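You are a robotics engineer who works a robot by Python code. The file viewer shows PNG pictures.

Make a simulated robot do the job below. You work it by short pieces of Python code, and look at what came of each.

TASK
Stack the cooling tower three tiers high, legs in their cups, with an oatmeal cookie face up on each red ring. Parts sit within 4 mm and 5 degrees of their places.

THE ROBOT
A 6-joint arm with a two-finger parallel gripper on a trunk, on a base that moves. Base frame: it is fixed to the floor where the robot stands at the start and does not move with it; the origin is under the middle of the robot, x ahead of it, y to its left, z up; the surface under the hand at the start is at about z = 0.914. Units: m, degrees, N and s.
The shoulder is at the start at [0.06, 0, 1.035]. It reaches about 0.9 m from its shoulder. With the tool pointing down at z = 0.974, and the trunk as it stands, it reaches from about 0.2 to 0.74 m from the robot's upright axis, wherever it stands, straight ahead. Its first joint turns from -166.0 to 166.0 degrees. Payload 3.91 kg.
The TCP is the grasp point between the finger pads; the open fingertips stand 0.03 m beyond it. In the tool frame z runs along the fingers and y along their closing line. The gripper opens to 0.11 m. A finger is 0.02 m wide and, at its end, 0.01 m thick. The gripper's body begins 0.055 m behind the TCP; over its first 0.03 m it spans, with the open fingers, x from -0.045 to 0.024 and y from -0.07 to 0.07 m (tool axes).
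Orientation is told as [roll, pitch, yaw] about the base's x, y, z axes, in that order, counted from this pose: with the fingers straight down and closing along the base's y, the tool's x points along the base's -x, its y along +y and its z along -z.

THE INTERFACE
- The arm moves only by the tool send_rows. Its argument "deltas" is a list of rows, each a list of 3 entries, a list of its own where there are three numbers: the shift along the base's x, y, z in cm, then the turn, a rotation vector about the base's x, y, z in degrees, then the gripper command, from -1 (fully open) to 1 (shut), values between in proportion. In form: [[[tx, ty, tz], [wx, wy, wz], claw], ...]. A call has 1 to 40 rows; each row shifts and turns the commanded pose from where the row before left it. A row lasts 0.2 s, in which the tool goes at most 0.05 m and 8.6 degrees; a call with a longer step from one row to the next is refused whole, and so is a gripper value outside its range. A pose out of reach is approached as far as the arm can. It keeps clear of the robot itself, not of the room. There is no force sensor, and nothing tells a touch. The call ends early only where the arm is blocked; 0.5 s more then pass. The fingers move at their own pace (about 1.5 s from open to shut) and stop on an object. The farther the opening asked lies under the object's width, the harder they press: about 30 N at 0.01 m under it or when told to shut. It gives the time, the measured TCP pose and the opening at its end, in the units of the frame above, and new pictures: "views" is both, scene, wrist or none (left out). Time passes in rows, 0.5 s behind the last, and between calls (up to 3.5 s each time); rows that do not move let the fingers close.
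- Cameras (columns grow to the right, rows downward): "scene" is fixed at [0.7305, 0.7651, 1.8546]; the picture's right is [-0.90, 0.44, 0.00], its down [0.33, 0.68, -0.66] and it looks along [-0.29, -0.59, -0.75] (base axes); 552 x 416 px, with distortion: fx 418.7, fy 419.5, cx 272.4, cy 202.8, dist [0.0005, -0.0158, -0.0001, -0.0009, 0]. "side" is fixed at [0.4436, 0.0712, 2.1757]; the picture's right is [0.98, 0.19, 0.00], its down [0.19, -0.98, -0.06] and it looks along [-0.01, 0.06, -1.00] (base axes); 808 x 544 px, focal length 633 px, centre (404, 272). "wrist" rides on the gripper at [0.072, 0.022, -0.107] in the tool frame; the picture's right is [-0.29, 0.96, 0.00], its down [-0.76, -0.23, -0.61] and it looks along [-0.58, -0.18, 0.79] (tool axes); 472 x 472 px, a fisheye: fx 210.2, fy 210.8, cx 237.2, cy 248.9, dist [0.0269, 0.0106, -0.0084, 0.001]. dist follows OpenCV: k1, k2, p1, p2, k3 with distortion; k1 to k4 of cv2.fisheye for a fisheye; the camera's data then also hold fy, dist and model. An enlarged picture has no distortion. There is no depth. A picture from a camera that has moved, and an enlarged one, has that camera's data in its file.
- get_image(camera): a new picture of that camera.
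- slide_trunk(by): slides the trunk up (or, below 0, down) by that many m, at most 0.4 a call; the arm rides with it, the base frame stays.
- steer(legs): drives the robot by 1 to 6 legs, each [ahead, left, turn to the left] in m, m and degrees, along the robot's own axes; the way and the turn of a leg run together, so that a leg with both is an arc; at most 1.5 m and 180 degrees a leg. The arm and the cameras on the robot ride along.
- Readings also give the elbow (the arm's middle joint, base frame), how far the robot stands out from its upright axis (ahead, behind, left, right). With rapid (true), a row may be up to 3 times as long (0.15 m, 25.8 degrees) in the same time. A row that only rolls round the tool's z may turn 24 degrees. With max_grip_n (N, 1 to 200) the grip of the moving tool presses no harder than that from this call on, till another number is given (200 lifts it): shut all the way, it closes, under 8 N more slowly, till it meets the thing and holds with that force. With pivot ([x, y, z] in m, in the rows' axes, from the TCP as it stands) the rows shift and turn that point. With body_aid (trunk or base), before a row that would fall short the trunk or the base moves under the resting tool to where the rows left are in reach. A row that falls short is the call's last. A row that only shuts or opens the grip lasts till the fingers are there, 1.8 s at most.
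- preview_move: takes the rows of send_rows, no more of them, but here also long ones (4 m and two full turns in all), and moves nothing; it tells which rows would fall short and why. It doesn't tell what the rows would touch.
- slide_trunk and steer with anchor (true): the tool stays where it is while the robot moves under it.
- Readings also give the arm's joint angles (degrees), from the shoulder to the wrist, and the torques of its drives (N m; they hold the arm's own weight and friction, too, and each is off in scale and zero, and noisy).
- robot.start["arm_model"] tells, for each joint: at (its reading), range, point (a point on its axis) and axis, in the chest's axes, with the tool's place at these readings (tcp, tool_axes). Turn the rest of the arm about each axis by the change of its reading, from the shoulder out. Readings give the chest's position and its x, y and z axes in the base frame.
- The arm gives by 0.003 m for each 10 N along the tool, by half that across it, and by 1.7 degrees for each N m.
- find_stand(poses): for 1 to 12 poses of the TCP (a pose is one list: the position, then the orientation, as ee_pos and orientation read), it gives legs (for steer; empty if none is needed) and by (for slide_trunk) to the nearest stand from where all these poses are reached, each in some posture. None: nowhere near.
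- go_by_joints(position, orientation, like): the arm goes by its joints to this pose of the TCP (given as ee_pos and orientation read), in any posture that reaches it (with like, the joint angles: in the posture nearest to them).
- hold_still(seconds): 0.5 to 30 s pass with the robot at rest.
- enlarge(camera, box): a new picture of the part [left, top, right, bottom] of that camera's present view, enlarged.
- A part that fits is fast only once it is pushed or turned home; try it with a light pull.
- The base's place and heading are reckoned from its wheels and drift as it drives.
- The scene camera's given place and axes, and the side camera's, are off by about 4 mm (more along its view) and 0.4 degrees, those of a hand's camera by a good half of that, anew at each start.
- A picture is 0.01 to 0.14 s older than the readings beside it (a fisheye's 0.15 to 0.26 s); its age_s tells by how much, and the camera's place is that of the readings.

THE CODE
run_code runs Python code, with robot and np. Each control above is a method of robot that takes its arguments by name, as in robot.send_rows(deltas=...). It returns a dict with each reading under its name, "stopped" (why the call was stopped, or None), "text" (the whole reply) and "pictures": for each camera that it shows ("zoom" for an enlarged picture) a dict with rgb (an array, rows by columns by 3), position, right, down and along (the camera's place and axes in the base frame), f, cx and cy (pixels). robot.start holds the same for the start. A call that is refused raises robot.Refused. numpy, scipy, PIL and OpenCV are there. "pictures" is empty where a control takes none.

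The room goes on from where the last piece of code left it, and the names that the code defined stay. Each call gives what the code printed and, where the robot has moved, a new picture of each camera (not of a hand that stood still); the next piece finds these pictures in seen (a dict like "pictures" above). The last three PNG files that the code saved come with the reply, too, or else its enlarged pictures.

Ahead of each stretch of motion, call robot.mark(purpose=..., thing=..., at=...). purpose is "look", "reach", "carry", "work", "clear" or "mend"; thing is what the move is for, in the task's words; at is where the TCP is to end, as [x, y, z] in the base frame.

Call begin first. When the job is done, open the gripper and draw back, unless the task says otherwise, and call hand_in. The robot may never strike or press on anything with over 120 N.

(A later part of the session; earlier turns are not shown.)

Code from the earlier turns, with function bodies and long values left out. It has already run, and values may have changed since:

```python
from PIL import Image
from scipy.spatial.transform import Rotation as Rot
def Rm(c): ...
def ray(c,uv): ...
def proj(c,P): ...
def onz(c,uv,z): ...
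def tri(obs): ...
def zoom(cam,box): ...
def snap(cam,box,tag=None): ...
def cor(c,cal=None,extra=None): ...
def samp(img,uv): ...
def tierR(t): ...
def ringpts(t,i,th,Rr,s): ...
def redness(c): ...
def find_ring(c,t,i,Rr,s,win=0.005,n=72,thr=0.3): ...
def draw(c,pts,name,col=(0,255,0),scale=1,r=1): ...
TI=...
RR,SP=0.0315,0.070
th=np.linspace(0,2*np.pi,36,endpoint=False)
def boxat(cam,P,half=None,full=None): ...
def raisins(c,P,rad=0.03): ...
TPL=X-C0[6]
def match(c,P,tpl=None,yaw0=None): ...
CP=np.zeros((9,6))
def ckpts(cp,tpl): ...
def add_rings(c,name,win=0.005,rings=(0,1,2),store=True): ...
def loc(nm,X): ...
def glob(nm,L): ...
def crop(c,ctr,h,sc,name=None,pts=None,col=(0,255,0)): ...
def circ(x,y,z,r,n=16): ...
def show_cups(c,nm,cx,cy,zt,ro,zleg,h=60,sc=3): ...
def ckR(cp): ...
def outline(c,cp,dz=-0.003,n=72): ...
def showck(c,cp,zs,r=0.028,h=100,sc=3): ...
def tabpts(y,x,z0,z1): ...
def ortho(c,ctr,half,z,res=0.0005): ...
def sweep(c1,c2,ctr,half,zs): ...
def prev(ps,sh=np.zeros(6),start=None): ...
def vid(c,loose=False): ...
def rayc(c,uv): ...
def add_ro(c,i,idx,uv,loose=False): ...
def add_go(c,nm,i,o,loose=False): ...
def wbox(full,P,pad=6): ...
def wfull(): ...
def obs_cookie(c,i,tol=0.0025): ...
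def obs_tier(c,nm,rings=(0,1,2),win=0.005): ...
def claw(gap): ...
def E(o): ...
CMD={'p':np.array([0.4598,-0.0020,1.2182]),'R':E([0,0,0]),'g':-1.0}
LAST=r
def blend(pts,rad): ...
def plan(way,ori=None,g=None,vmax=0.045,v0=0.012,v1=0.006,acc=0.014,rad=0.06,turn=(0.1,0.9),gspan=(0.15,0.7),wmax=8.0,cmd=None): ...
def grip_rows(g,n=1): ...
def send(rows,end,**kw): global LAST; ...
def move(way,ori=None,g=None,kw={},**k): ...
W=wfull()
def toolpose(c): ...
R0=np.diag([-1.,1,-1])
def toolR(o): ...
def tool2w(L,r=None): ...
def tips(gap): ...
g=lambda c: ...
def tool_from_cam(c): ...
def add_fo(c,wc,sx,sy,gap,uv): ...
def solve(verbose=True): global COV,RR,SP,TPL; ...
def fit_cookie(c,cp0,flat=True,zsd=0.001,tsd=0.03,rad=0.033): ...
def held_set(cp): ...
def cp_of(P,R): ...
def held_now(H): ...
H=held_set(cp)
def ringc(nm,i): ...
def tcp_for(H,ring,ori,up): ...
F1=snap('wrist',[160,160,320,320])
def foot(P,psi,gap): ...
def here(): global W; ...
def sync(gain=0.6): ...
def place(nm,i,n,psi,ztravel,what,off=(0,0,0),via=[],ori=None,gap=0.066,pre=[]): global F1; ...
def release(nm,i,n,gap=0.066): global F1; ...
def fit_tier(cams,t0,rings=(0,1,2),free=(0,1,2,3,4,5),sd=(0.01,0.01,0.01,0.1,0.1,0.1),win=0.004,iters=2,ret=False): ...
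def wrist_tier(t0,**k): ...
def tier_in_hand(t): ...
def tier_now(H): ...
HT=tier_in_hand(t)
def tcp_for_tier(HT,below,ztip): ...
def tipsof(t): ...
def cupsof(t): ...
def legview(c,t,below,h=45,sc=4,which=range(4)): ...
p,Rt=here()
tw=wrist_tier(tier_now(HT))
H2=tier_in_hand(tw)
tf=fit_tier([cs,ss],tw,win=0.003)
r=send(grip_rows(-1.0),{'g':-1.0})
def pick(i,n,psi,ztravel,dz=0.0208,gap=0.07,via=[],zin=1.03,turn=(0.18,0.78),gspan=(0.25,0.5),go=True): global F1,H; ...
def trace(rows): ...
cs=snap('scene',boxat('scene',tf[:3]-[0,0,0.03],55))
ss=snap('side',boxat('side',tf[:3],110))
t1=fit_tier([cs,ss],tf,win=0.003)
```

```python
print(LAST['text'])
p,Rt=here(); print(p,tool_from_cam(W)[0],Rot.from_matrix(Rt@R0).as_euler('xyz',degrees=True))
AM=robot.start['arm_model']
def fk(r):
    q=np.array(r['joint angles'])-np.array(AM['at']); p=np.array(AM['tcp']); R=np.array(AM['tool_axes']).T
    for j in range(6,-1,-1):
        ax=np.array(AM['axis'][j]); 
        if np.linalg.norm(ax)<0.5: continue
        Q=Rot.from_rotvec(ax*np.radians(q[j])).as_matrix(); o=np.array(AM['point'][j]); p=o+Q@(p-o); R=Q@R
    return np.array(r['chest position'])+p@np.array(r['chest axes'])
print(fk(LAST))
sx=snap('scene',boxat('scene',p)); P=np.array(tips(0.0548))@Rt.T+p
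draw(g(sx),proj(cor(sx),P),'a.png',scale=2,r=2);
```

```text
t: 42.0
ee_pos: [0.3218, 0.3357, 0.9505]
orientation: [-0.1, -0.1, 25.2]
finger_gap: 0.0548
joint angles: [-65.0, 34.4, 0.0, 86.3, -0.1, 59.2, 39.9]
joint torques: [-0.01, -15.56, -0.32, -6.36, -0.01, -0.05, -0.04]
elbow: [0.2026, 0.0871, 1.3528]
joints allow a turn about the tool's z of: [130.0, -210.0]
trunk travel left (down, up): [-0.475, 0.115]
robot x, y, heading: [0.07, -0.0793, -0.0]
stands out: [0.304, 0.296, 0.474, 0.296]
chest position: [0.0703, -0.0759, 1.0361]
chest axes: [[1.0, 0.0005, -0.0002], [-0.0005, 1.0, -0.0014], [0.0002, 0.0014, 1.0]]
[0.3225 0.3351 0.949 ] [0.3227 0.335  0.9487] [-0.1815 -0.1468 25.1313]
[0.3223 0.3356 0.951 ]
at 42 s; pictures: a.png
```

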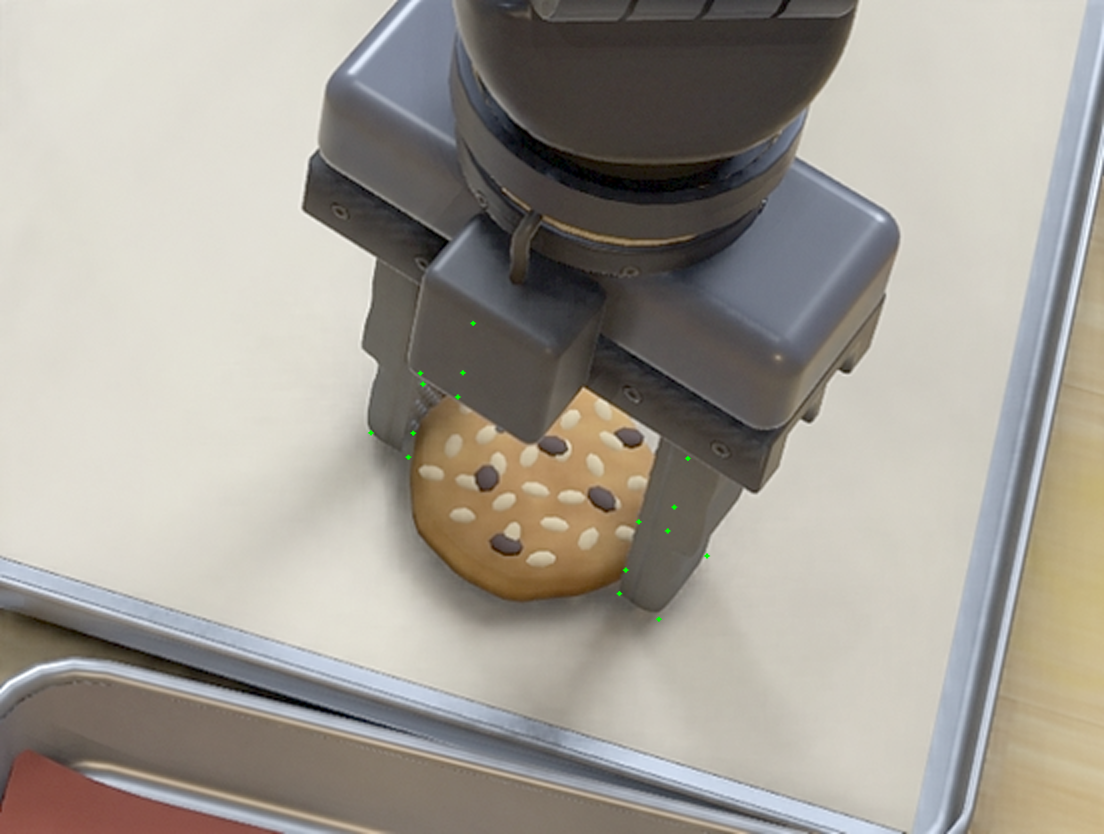

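```python
TI['U1']=np.r_[t1[:4]]
def carry(nm,i,n,ori,ztravel,what,up=0.015,pre=[],zout=1.02,turn=(0.18,0.8),go=True):
    global ORI
    ORI=ori; p=sync(0.5); tgt=tcp_for(H,ringc(nm,i),ori,0.0002)
    q=p if not pre else pre[-1]; u=tgt[:2]-q[:2]; L=np.linalg.norm(u); u/=L
    way=pre+[[q[0],q[1],zout],[*(tgt[:2]-u*min(0.17,L*0.55)),ztravel],[tgt[0],tgt[1],ztravel],tgt+[0,0,up]]
    rows,end=plan(way,ori,v0=0.006,v1=0.004,turn=turn,rad=0.04)
    pv=robot.preview_move(deltas=rows)['text']; assert pv.startswith('every'),pv
    if not go: return rows
    robot.mark(purpose='carry',thing='oatmeal cookie %d to %s'%(n,what),at=list(map(float,tgt)))
    send(rows+grip_rows(1.0),end)
def ring_here(nm,i):
    # the tier's place as this very wrist picture sees it
    t=fit_tier([W],TI[nm],free=(0,1,2),sd=(0.002,0.002,0.0007,1,1,1),win=0.003)
    return t
def setdown(nm,i,n,gap=0.066,usew=False):
    global F1
    p,Rt=here(); F1=snap('wrist',[160,160,320,320]); cp,k,cost=fit_cookie(F1,held_now(H),zsd=0.0007)
    e=cp[:3]-ringc(nm,i)-[0,0,0.012]+(p-tool_from_cam(W)[0]); print('hover: off mm',np.round(e*1000,1),'tilt',np.round(np.degrees(cp[4:]),1),k,round(cost,2),'slip',np.round((cp[:3]-held_now(H)[:3])*1000,1),'true-cmd',np.round((p-CMD['p'])*1000,1))
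    assert cost<5 and np.hypot(*e[:2])<0.008
    CMD['p']=p.copy(); tgt=p-e
    rows,end=plan([p-e*[0.9,0.9,0.5],tgt],v0=0.005,v1=0.002,acc=0.004,rad=0.01)
    send(rows+grip_rows(1.0),end)
    p,Rt=here(); F1=snap('wrist',[160,160,320,320]); cp,k,cost=fit_cookie(F1,held_now(H))
    e=loc(nm,cp[:3])-[(i-1)*SP,0,0]; print('before release: off mm',np.round(e*1000,1),'tilt',np.round(np.degrees(cp[4:]),1),k,round(cost,2))
    if np.hypot(*e[:2])>0.0025 or e[2]>0.0145 or cost>5: print('NOT released'); return
    release(nm,i,n,gap)
carry('U1',1,4,[0,0,15],1.10,'the middle red ring of the second tier')
setdown('U1',1,4)
```

```text
true-cmd mm [ 1.8 -4.5 -0.6] ori err [-0.1  -0.21  0.13]
rows 15 t 45.3 pos [0.4648, 0.0265, 1.0537] ori [0.1, 0.1, 15.1] gap 0.0548 err mm [-2.   3.1 -2.4] stopped None chest z 1.0353
hover: off mm [-1.8  2.7 13.2] tilt [0.3 0.5] 6 0.1 slip [ 0.1  0.1 -0.1] true-cmd [-1.9  2.7 -1.8]
rows 4 t 46.2 pos [0.4674, 0.0228, 1.0422] ori [0.1, 0.2, 15.1] gap 0.0548 err mm [ 0.7 -0.5  1.2] stopped None chest z 1.0353
before release: off mm [ 0.5  0.2 14.1] tilt [0.5 0.5] 6 0.11
rows 1 t 46.8 pos [0.4673, 0.0225, 1.0418] ori [0.0, 0.2, 15.1] gap 0.0662 err mm [ 0.6 -0.8  0.8] stopped None chest z 1.0353
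after release: off mm [-0.  -0.3 13.2] tilt [0.2 0.4] 6 0.62
at 47 s; pictures: scene, wrist, side, 197_zoom.png, 200_zoom.png, 203_zoom.png
```

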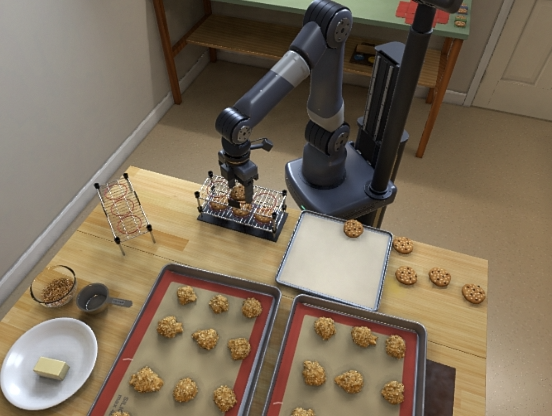

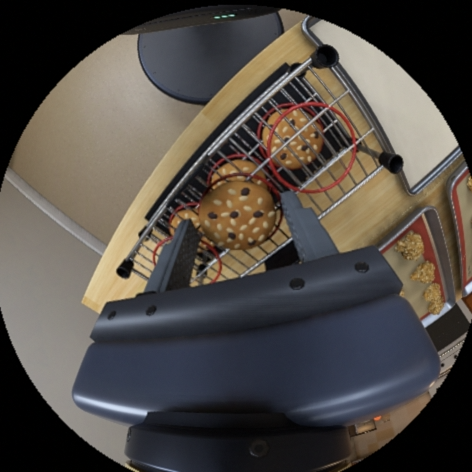

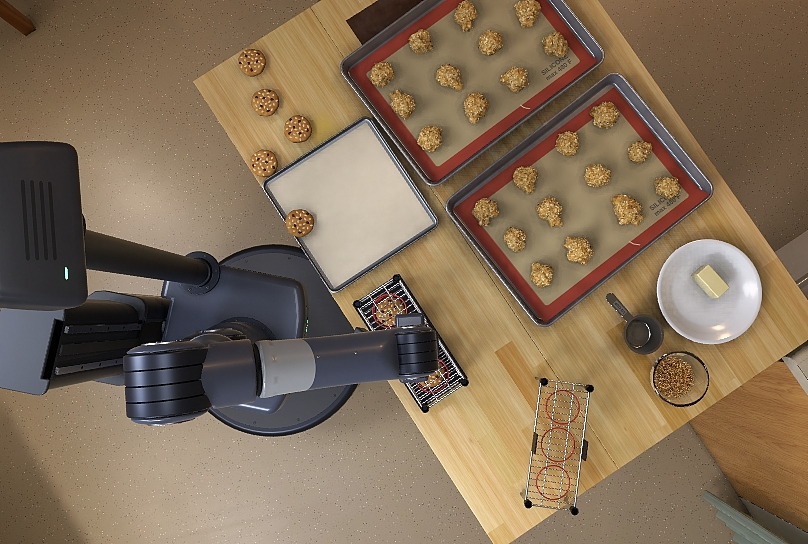

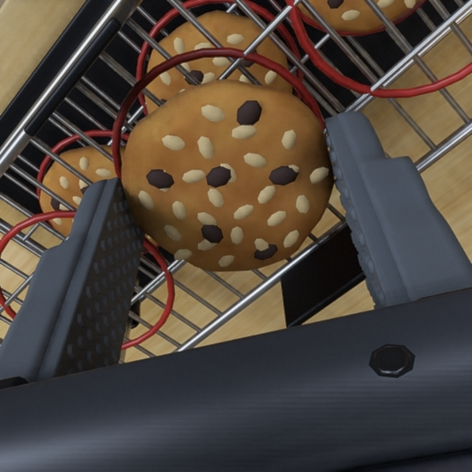

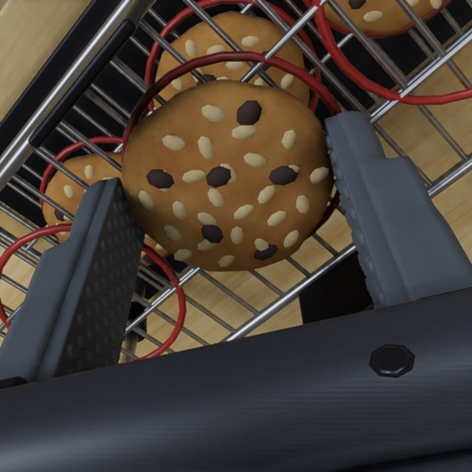

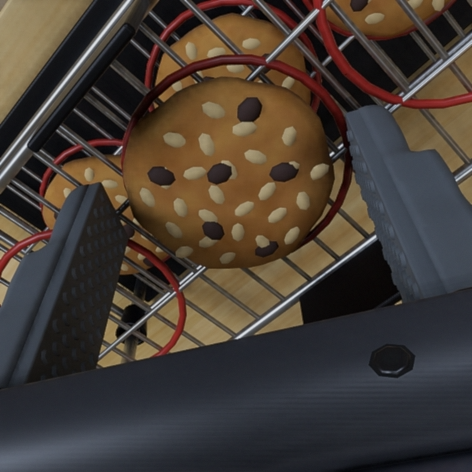

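```python
def reach(tgt,ori,n,ztravel,up,gap=0.072,zin=1.03,turn=(0.15,0.85),go=True,via=[],gspan=(0.25,0.5),lead=0.16):
    Rg=ori if isinstance(ori,Rot) else E(ori); nrm=Rg.as_matrix()[:,2]
    p=sync(0.5); u=tgt[:2]-p[:2]; u/=np.linalg.norm(u)
    top=tgt+nrm*(zin-tgt[2])
    rows,end=plan([[p[0],p[1],ztravel],[*(p[:2]+u*lead),ztravel]]+via+[top,tgt+nrm*up],Rg,claw(gap),v0=0.008,v1=0.004,turn=turn,gspan=gspan,rad=0.045)
    pv=robot.preview_move(deltas=rows)['text']; assert pv.startswith('every'),pv
    if not go: return rows
    robot.mark(purpose='reach',thing='oatmeal cookie %d'%n,at=list(map(float,tgt)))
    send(rows+grip_rows(claw(gap)),end)
R7=Rot.from_rotvec([CP[7,4],CP[7,5],0])*E([0,0,43.5]); n7=R7.as_matrix()[:,2]
tgt7=CP[7,:3]+n7*0.020+np.array([0.7,0.7,0])*0.001
print(R7.as_euler('xyz',degrees=True),tgt7)
trace(reach(tgt7,R7,5,1.10,0.025,go=False))
reach(tgt7,R7,5,1.10,0.025)
```

```text
[ 0.0913  9.4385 43.5075] [0.2112 0.2146 0.9531]
true-cmd mm [ 0.4 -0.5  1.6] ori err [0.05 0.2  0.06]
[0.467 0.023 1.056] 15.0 0.066
[0.463 0.026 1.081] 15.0 0.066
[0.437 0.045 1.1  ] 15.9 0.066
[0.403 0.071 1.1  ] 19.3 0.067
[0.37  0.096 1.1  ] 23.8 0.069
[0.337 0.122 1.094] 28.9 0.072
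[0.306 0.148 1.08 ] 34.0 0.072
[0.277 0.173 1.063] 38.6 0.072
[0.249 0.198 1.046] 42.1 0.072
[0.228 0.215 1.025] 43.4 0.072
[0.218 0.219 1.002] 43.4 0.072
[0.215 0.218 0.986] 43.4 0.072
[0.214 0.217 0.978] 43.4 0.072
true-cmd mm [ 0.2 -0.3  0.8] ori err [0.05 0.2  0.06]
rows 14 t 50.6 pos [0.2147, 0.2159, 0.9781] ori [-0.2, 9.6, 43.4] gap 0.0721 err mm [ 0.5 -1.5  0.3] stopped None chest z 1.0353
at 51 s; pictures: scene, wrist, side
```

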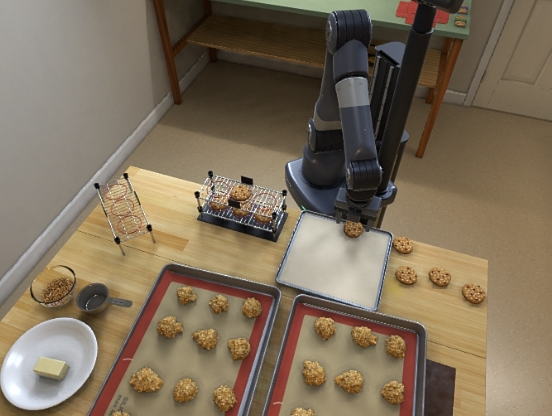

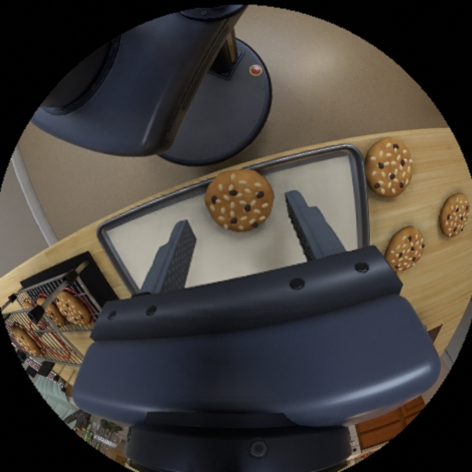

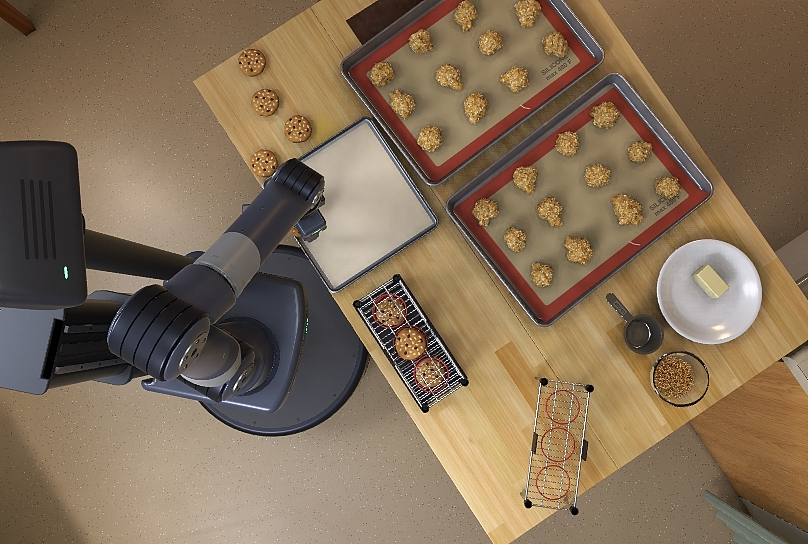

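```python
p,Rt=here(); print(p,(p-CMD['p'])*1000,Rot.from_matrix(Rt@R0).as_euler('xyz',degrees=True))
F1=snap('wrist',wbox(W,circ(*CP[7,:3],0.055)))
cp,k,cost=fit_cookie(F1,CP[7]); print(cp[:3],CP[7,:3],np.degrees(cp[3:]),k,cost)
land=tgt7+(cp[:3]-CP[7,:3])
L=np.array([[sx*0.01,sy*(gp/2+t),0.03] for sy in(-1,1) for sx in(-1,1) for t in (0,0.01) for gp in (0.072,0.056)])@Rt.T+land
print(L[:,2].min())
draw(F1,proj(cor(F1),L),'a.png',scale=2,r=3);
```

```text
[0.2155 0.2169 0.9787] [ 1.3553 -0.5229  0.9307] [-0.1808  9.4157 43.3066]
[0.2083 0.2123 0.9331] [0.2081 0.2117 0.9334] [ 1.2119 -6.3076  7.1693] 5 0.1653873442885021
0.9214687245866667
at 51 s; pictures: a.png
```

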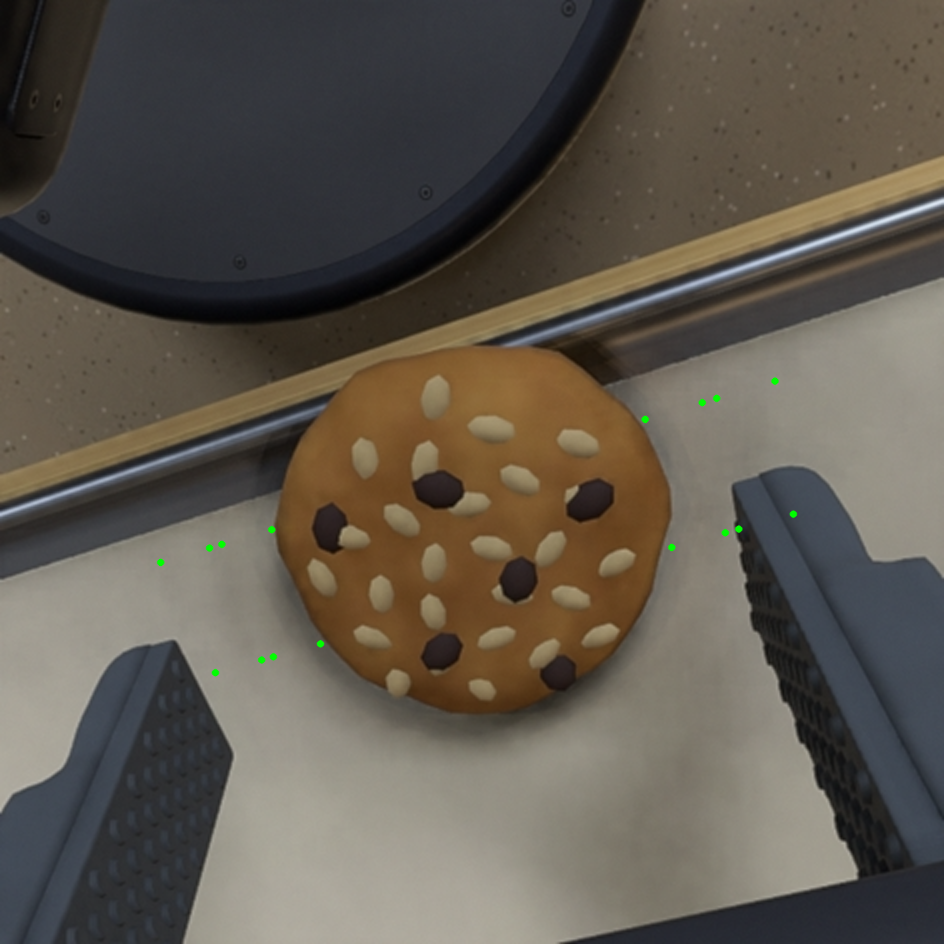

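```python
def grasp(i,n,tgt,nrm=np.array([0,0,1.])):
    global H,F1
    p,Rt=here(); CMD['p']=p.copy(); h=(p-tgt)@nrm
    robot.mark(purpose='reach',thing='oatmeal cookie %d'%n,at=list(map(float,tgt)))
    rows,end=plan([tgt+nrm*h*0.6,tgt],v0=0.006,v1=0.003,acc=0.006,rad=0.01); end['g']=1.0
    r=send(rows+grip_rows(1.0),end,max_grip_n=6)
    p,Rt=here(); F1=snap('wrist',[160,160,320,320]); cp,k,cost=fit_cookie(F1,CP[i]); H=held_set(cp)
    print('here',p,'cookie',cp[:3],np.degrees(cp[3:]),k,round(cost,2),'in hand',H['p']*1000,'normal in hand',H['R'][:,2],'torques',r['joint torques'])
grasp(7,5,tgt7+[0.0001,0.0003,-0.0003],n7)
```

```text
rows 5 t 53.0 pos [0.2099, 0.2144, 0.9515] ori [0.1, 9.5, 43.4] gap 0.0554 err mm [-1.4 -0.5 -1.3] stopped None chest z 1.0353
here [0.2103 0.2149 0.9527] cookie [0.2084 0.2124 0.9335] [ 1.167  -6.7194  6.9144] 5 0.09 in hand [ 0.0309 -0.5134 19.7434] normal in hand [-0.0025  0.0019 -1.    ] torques [-0.7, -9.48, -0.12, -5.49, 0.02, 0.22, 0.0]
at 53 s; pictures: scene, wrist, side, 216_zoom.png
```

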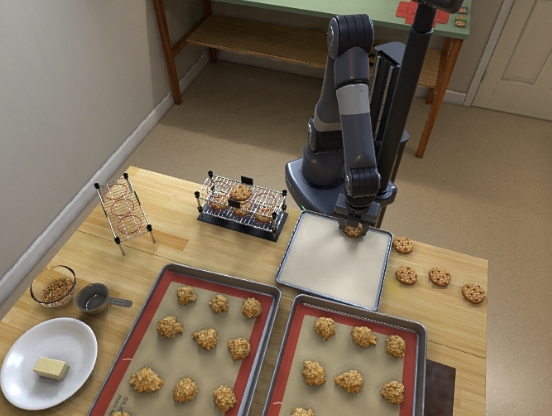

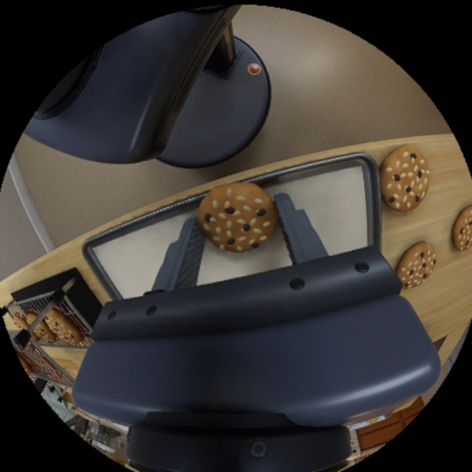

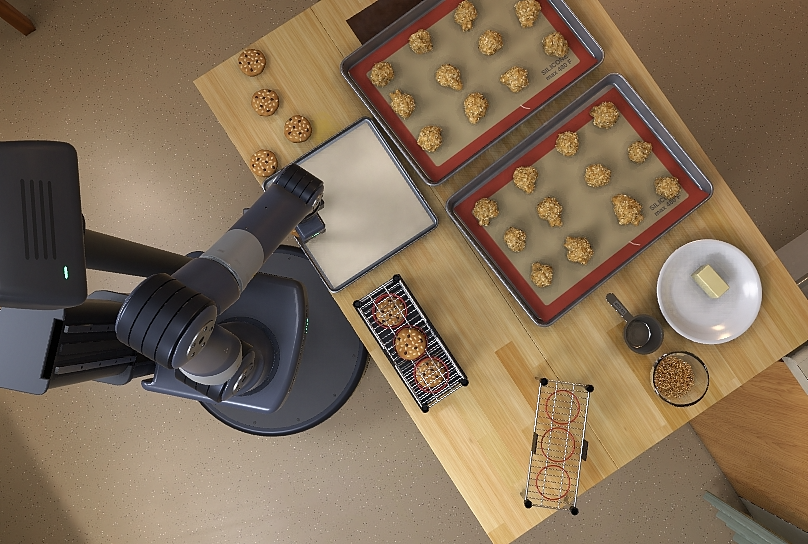

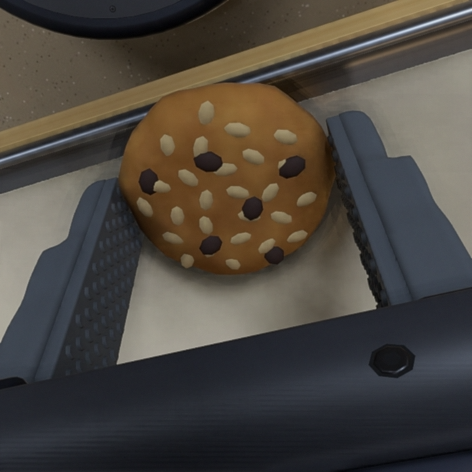

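```python
def carry(nm,i,n,ori,ztravel,what,up=0.015,pre=[],zout=1.02,turn=(0.18,0.8),go=True,lead=0.17):
    global ORI
    ORI=ori; p=sync(0.5); tgt=tcp_for(H,ringc(nm,i),ori,0.0002)
    q=p if not pre else pre[-1]; u=tgt[:2]-q[:2]; L=np.linalg.norm(u); u/=L
    way=pre+[[q[0],q[1],zout],[*(tgt[:2]-u*lead),ztravel],[tgt[0],tgt[1],ztravel],tgt+[0,0,up]]
    rows,end=plan(way,ori,v0=0.006,v1=0.004,turn=turn,rad=0.04)
    pv=robot.preview_move(deltas=rows)['text']; assert pv.startswith('every'),pv
    if not go: return rows
    robot.mark(purpose='carry',thing='oatmeal cookie %d to %s'%(n,what),at=list(map(float,tgt)))
    send(rows+grip_rows(1.0),end)
carry('U1',2,5,[0,0,-5],1.095,'the far red ring of the second tier',lead=0.23,zout=1.03)
setdown('U1',2,5)
```

```text
true-cmd mm [-1.  -0.1 -0.2] ori err [-0.13 -0.04 -0.13]
rows 16 t 57.2 pos [0.5162, -0.0255, 1.0541] ori [-0.2, 0.1, -5.0] gap 0.0554 err mm [ 0.3  0.4 -1.5] stopped None chest z 1.0353
hover: off mm [-0.4 -0.8 15.3] tilt [-0.4  0.6] 6 0.12 slip [0.  0.1 0. ] true-cmd [-0.4 -0.8  0. ]
rows 4 t 58.0 pos [0.5162, -0.0236, 1.0394] ori [-0.1, 0.1, -5.0] gap 0.0554 err mm [ 0.3  2.3 -0.9] stopped None chest z 1.0354
before release: off mm [ 0.4  0.5 13. ] tilt [ 1.  -1.7] 6 8.97
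NOT released
at 58 s; pictures: scene, wrist, side, 222_zoom.png, 225_zoom.png
```

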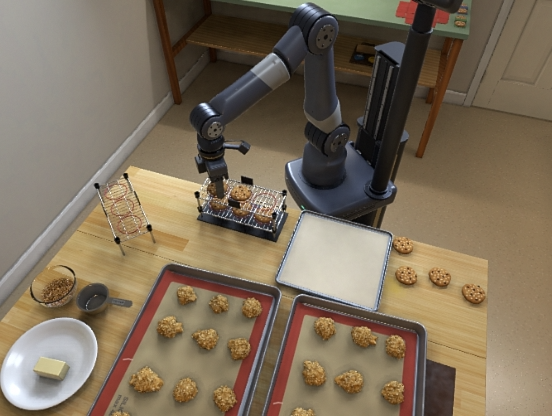

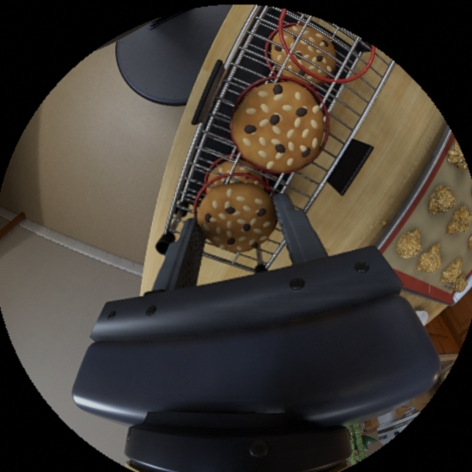

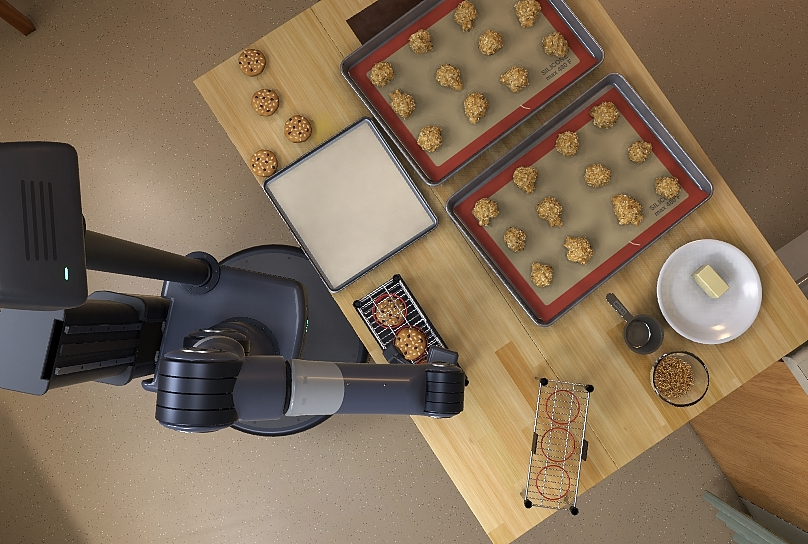

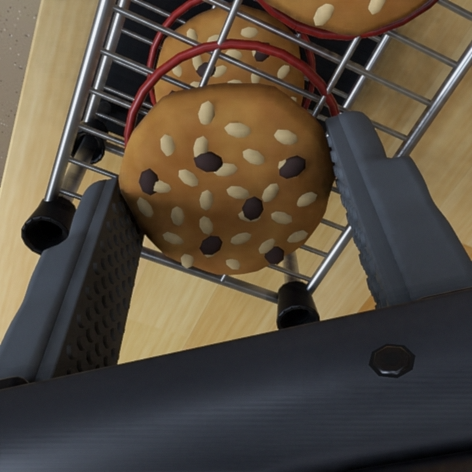

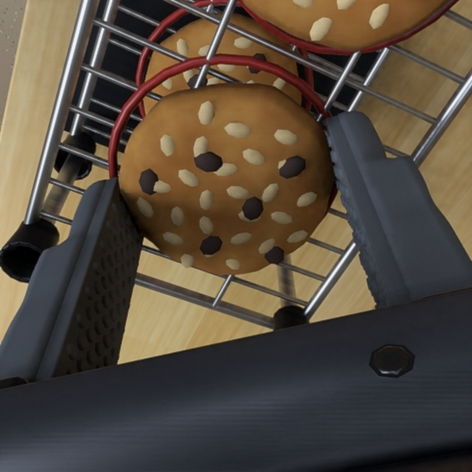

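```python
p,Rt=here(); cp=held_now(H); F1=snap('wrist',[150,130,330,310])
t=fit_tier([F1],TI['U1'],rings=(2,),free=(0,1,2),sd=(0.002,0.002,0.0007,1,1,1),win=0.003)
e=(cp[:3]-t[:3])@tierR(t)-[SP,0,0]; print(e*1000)
if np.hypot(*e[:2])<0.0022 and e[2]<0.0145: release('U1',2,5)
```

```text
tier fit [0.4668 0.0232 1.0089] [-45.68   0.     0.  ] n [32] rms mm 0.17 sd [0.13 0.11 0.46]
[ 0.6281  0.8794 12.027 ]
rows 1 t 58.6 pos [0.5163, -0.024, 1.0394] ori [-0.1, 0.1, -5.0] gap 0.0664 err mm [ 0.4  1.9 -0.9] stopped None chest z 1.0354
after release: off mm [ 1.1  1.  12.2] tilt [0.1 0.1] 5 0.07
at 59 s; pictures: scene, wrist, side, 228_zoom.png, 231_zoom.png
```

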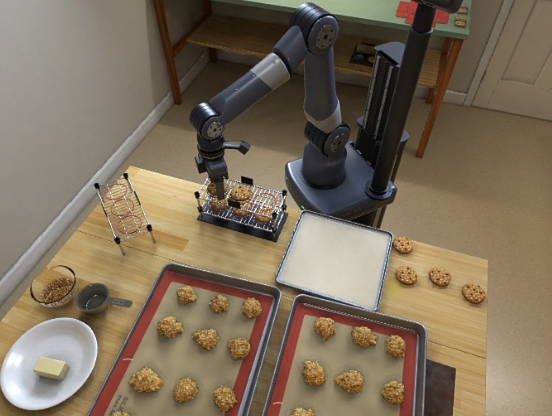

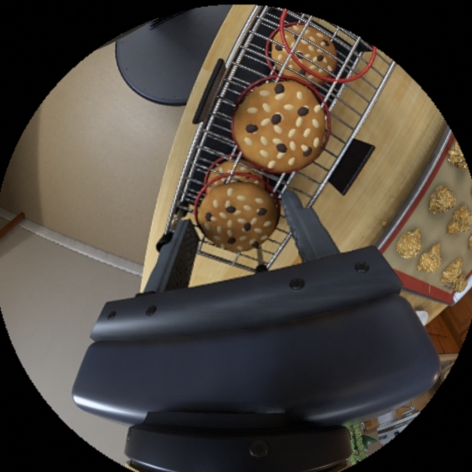

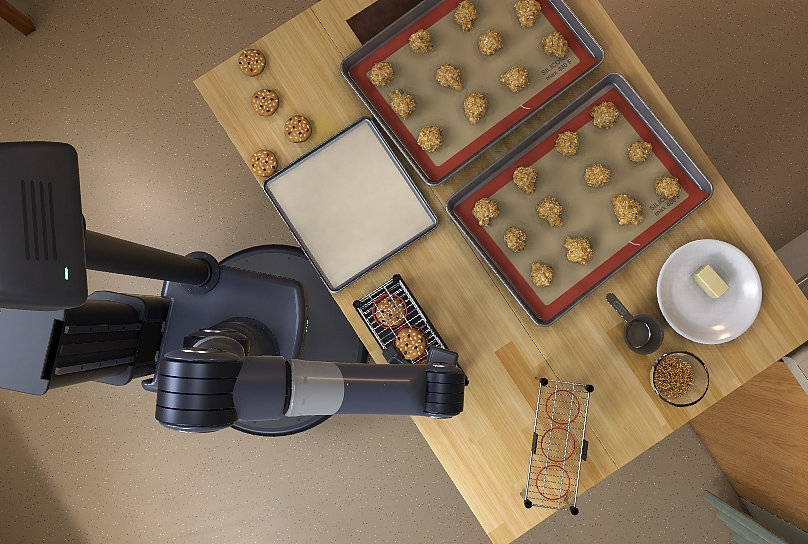

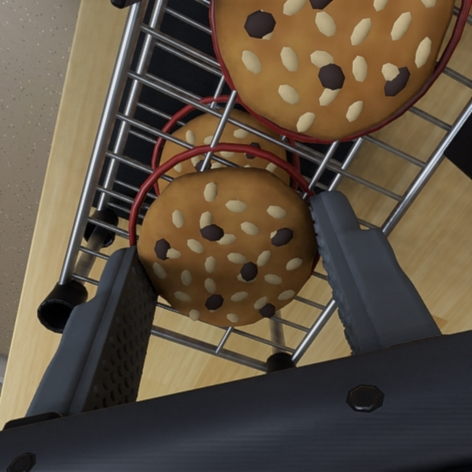

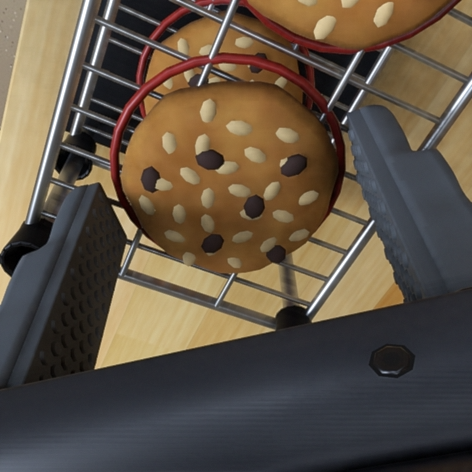

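```python
tgt3=CP[3,:3]+[0,0,0.0206]
reach(tgt3,[0,0,-43],6,1.095,0.025,lead=0.24,via=[[0.24,0.25,1.07]])
```

```text
true-cmd mm [ 1.5 -0.2  0.1] ori err [-0.12  0.05 -0.07]
rows 18 t 62.5 pos [0.1075, 0.3183, 0.9721] ori [-0.3, 0.1, -42.7] gap 0.0714 err mm [-2.6  2.6  1.6] stopped None chest z 1.0345
at 63 s; pictures: scene, wrist, side
```

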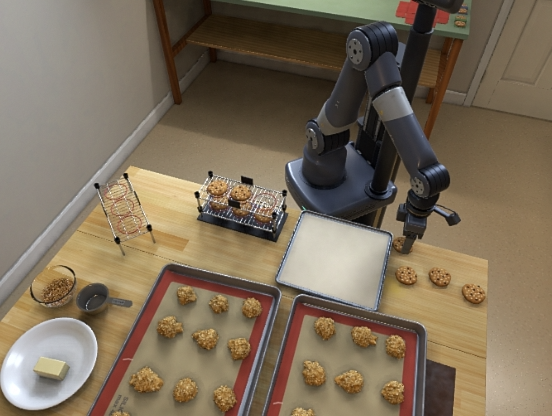

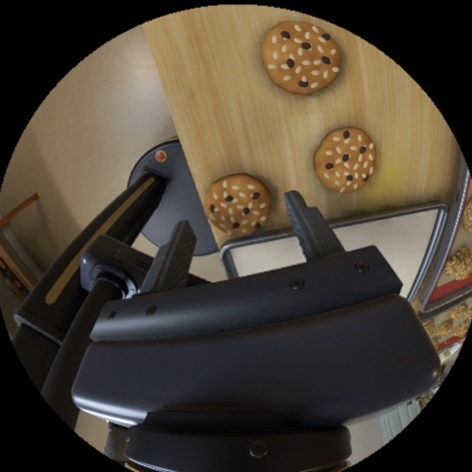

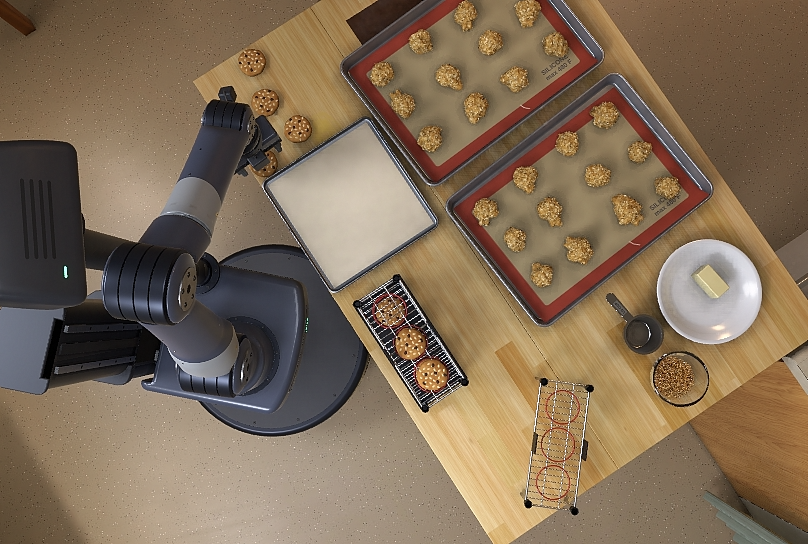

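```python
p,Rt=here(); print(p,(p-CMD['p'])*1000,Rot.from_matrix(Rt@R0).as_euler('xyz',degrees=True))
F1=snap('wrist',wbox(W,circ(*CP[3,:3],0.055)))
cp,k,cost=fit_cookie(F1,CP[3]); print(cp[:3],CP[3,:3],np.degrees(cp[3:]),k,cost)
land=tgt3+(cp[:3]-CP[3,:3])
L=np.array([[sx*0.01,sy*(gp/2+t),0.03] for sy in(-1,1) for sx in(-1,1) for t in (0,0.01) for gp in (0.072,0.056)])@Rt.T+land
draw(F1,proj(cor(F1),L),'a.png',scale=2,r=3);
```

```text
[0.107  0.3178 0.9712] [-3.0801  2.101   0.7027] [ -0.3448   0.0137 -42.6992]
[0.1078 0.3155 0.9247] [0.1101 0.3157 0.9249] [286.6878   0.2826   0.0534] 5 0.0949528886789861
at 63 s; pictures: a.png
```

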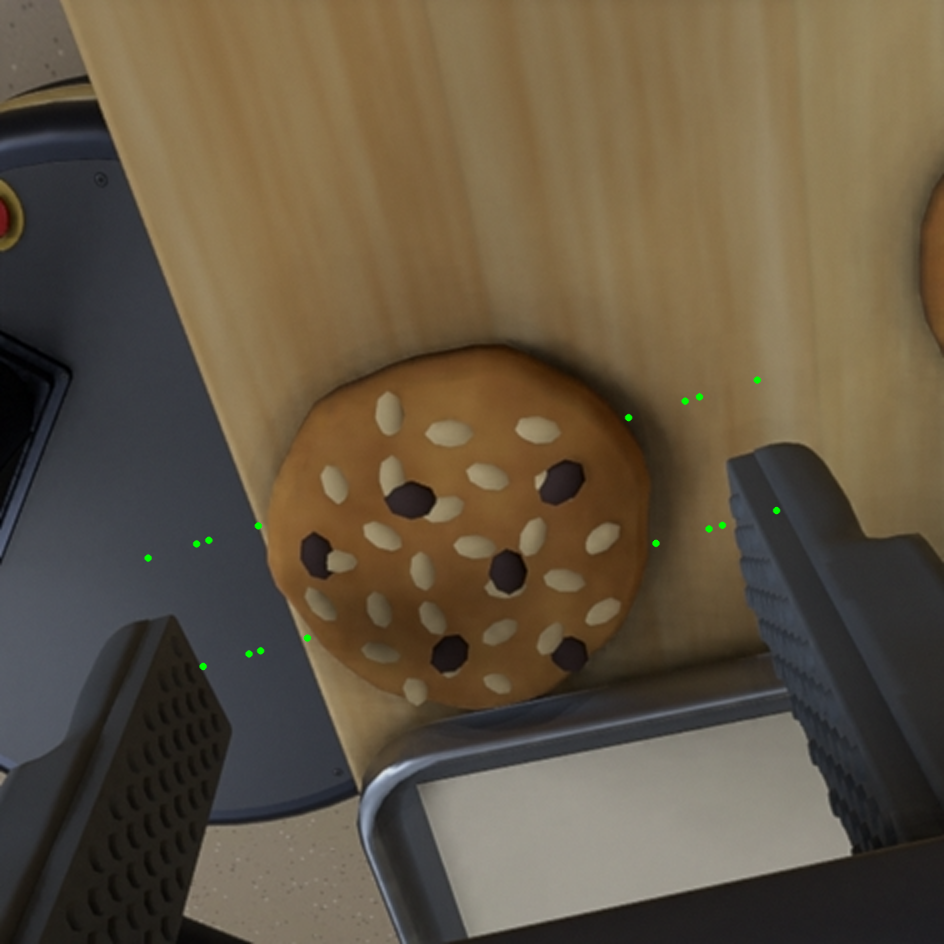

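```python
def grasp_seen(i,n,dz=0.0206):
    global F1
    p,Rt=here(); F1=snap('wrist',wbox(W,circ(*CP[i,:3],0.045))); cp,k,cost=fit_cookie(F1,CP[i],zsd=0.0005,tsd=0.01); print('seen',cp[:3],k,round(cost,2),'model',CP[i,:3])
    assert cost<5 and np.linalg.norm(cp[:3]-CP[i,:3])<0.006
    tgt=cp[:3]+(p-tool_from_cam(W)[0]); tgt[2]=CP[i,2]+dz
    grasp(i,n,tgt)
grasp_seen(3,6)
def check(nm,rings):
    for i in rings:
        P=ringc(nm,i)+[0,0,0.012]; c=snap('side',boxat('side',P)); f=fit_cookie(c,np.r_[P,np.nan,0,0],zsd=0.0003,tsd=0.003)
        print(nm,i,None if f is None else (np.round((loc(nm,f[0][:3])-[(i-1)*SP,0,0])*1000,1),f[1],round(f[2],2)))
    return c
_=check('U1',(1,2))
```

```text
seen [0.1077 0.3156 0.9249] 5 0.13 model [0.1101 0.3157 0.9249]
rows 5 t 65.2 pos [0.1107, 0.3148, 0.9458] ori [0.2, 0.0, -43.1] gap 0.0542 err mm [ 2.8 -0.9  0.3] stopped None chest z 1.0346
here [0.1093 0.3153 0.9463] cookie [0.1084 0.3153 0.9251] [286.6437  -0.0335   0.3863] 5 0.15 in hand [ 0.3568 -0.554  21.285 ] normal in hand [-0.0045  0.0053 -1.    ] torques [-0.06, -12.49, -0.27, -5.23, 0.0, 0.06, -0.06]
U1 1 (array([ 1.4, -0.6, 12. ]), 6, np.float64(0.07))
U1 2 (array([ 0.5,  0.9, 12. ]), 6, np.float64(0.05))
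at 65 s; pictures: scene, wrist, side, 244_zoom.png, 245_zoom.png, 246_zoom.png
```

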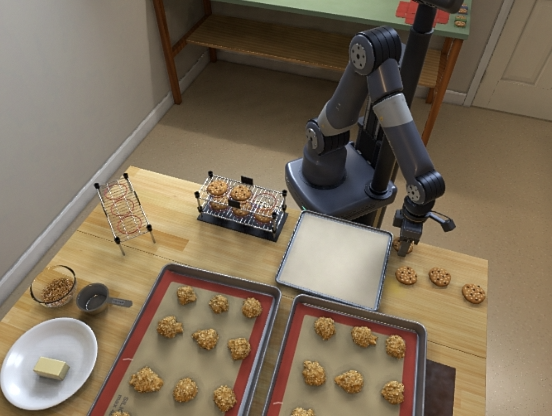

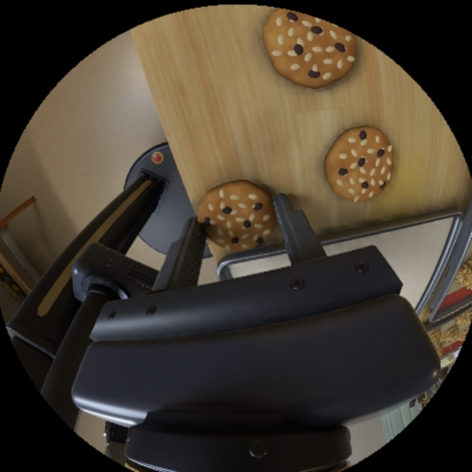

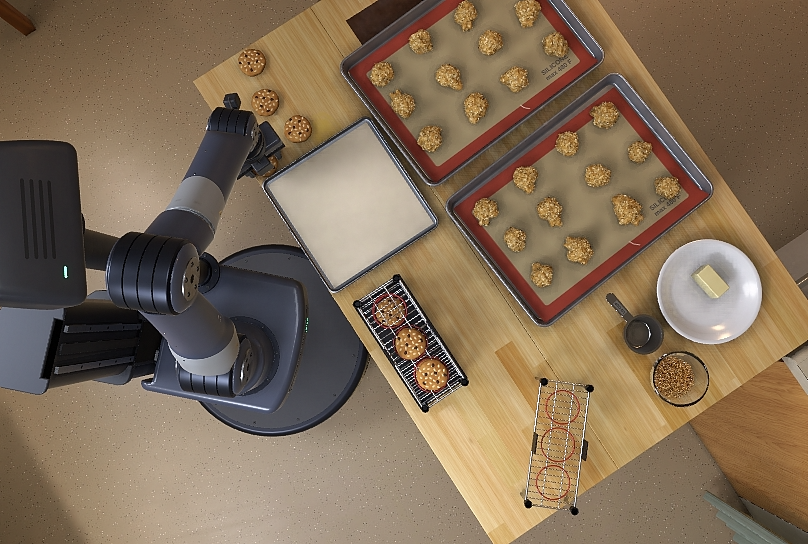

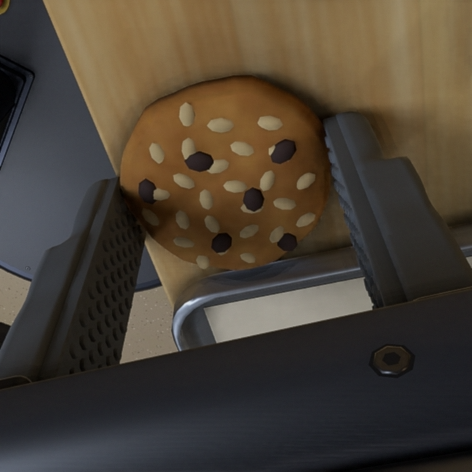

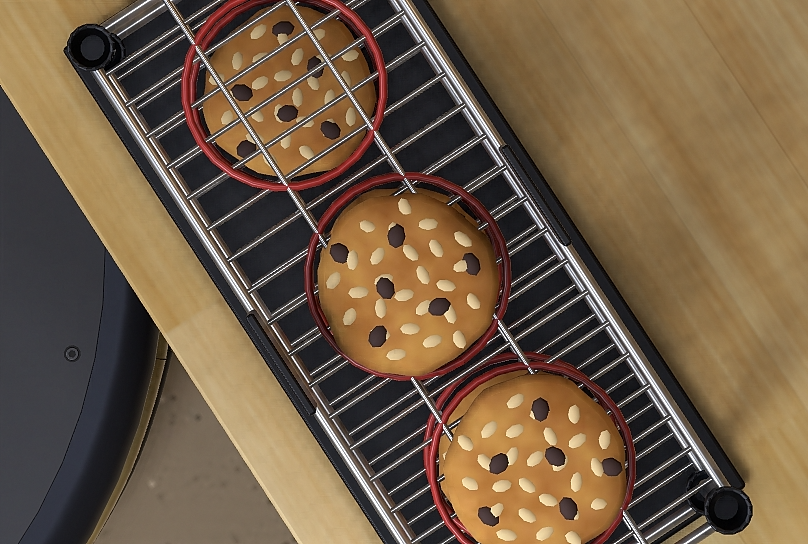

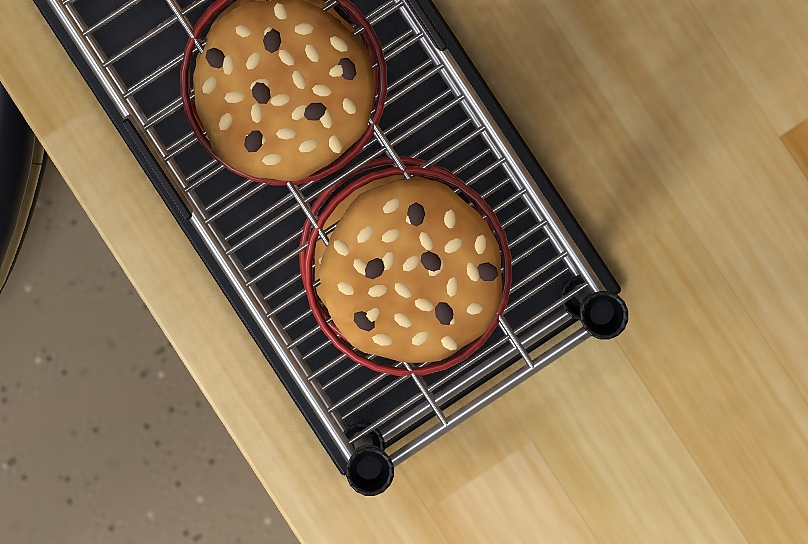

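```python
p=CMD['p']
carry('U1',0,6,[0,0,-43],1.09,'the near red ring of the second tier',lead=0.13,zout=1.02,pre=[p+np.array([-0.003,0.003,0.005])])
setdown('U1',0,6)
```

```text
true-cmd mm [ 1.5 -0.4  0.7] ori err [ 0.01 -0.01 -0.02]
rows 16 t 68.6 pos [0.4208, 0.0708, 1.0546] ori [-0.1, 0.0, -42.9] gap 0.0542 err mm [ 1.9 -2.9 -2.5] stopped None chest z 1.0357
hover: off mm [ 1.2 -2.4 13.6] tilt [-0.1  0.4] 5 0.06 slip [-0.   0.1  0.1] true-cmd [ 1.2 -2.5 -1.7]
rows 4 t 69.5 pos [0.418, 0.0754, 1.0421] ori [0.0, 0.0, -42.9] gap 0.0542 err mm [-0.9  1.8  0.3] stopped None chest z 1.0357
before release: off mm [-2.6  1.5 13.8] tilt [ 0.1 -2.2] 5 4.74
NOT released
at 70 s; pictures: scene, wrist, side, 252_zoom.png, 255_zoom.png
```

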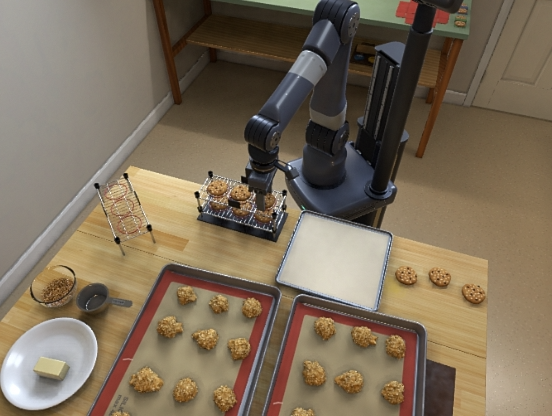

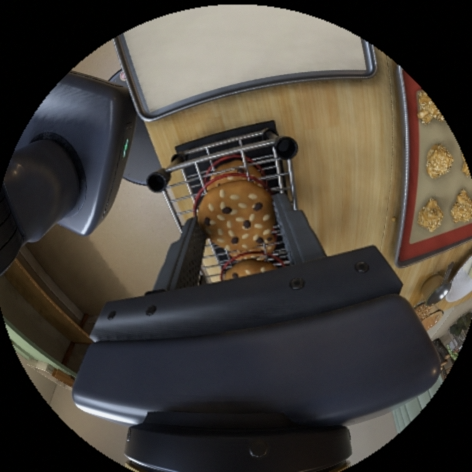

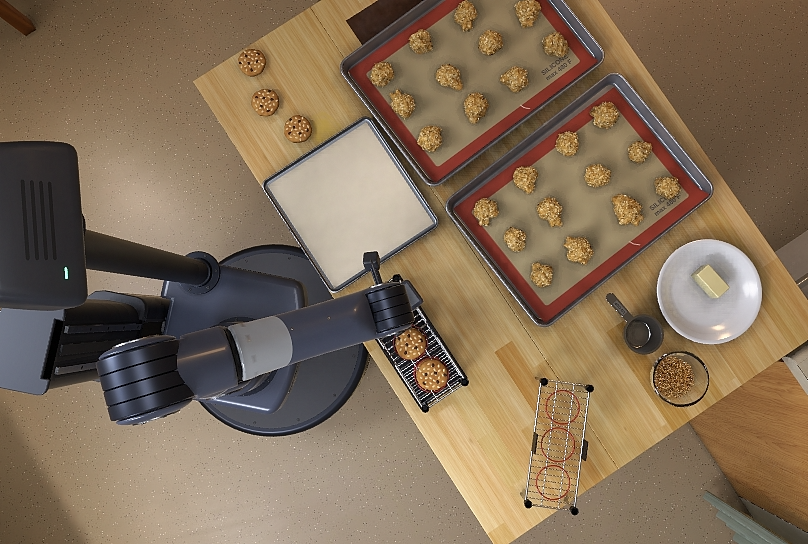

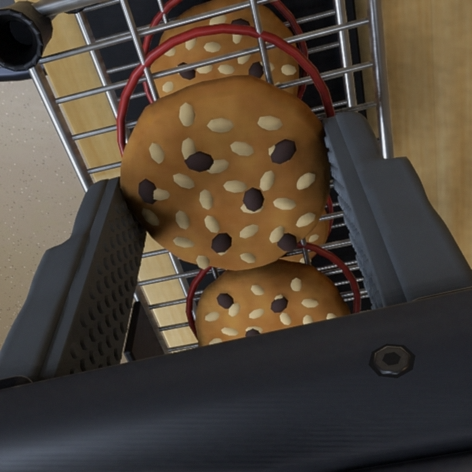

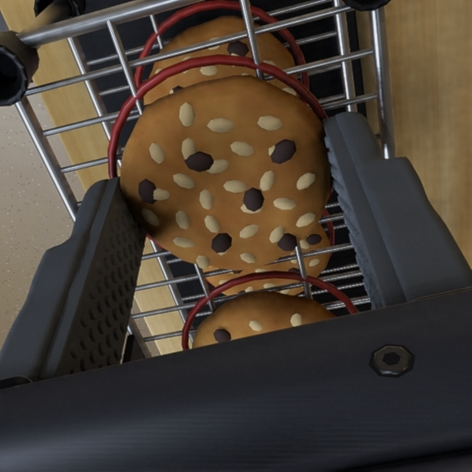

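```python
def rel(nm,i):
    global F1
    p,Rt=here(); cp=held_now(H); F1=snap('wrist',[145,135,335,325])
    t=fit_tier([F1],TI[nm],rings=[j for j in range(3) if abs(j-i)<=1],free=(0,1,2),sd=(0.002,0.002,0.0007,1,1,1),win=0.0035)
    e=(cp[:3]-t[:3])@tierR(t)-[(i-1)*SP,0,0]; print('cookie against ring, mm',np.round(e*1000,1))
    draw(F1,np.vstack([proj(cor(F1),ringpts(t,j,th,RR,SP)) for j in range(3)]+[proj(cor(F1),ckpts(cp,TPL))]),'a.png',scale=1.5,r=2)
    return e
e=rel('U1',0)
```

```text
tier fit [0.4657 0.025  1.0079] [-45.68   0.     0.  ] n [31, 32] rms mm 0.23 sd [0.08 0.12 0.24]
cookie against ring, mm [-0.3  1.2 14. ]
at 70 s; pictures: a.png
```

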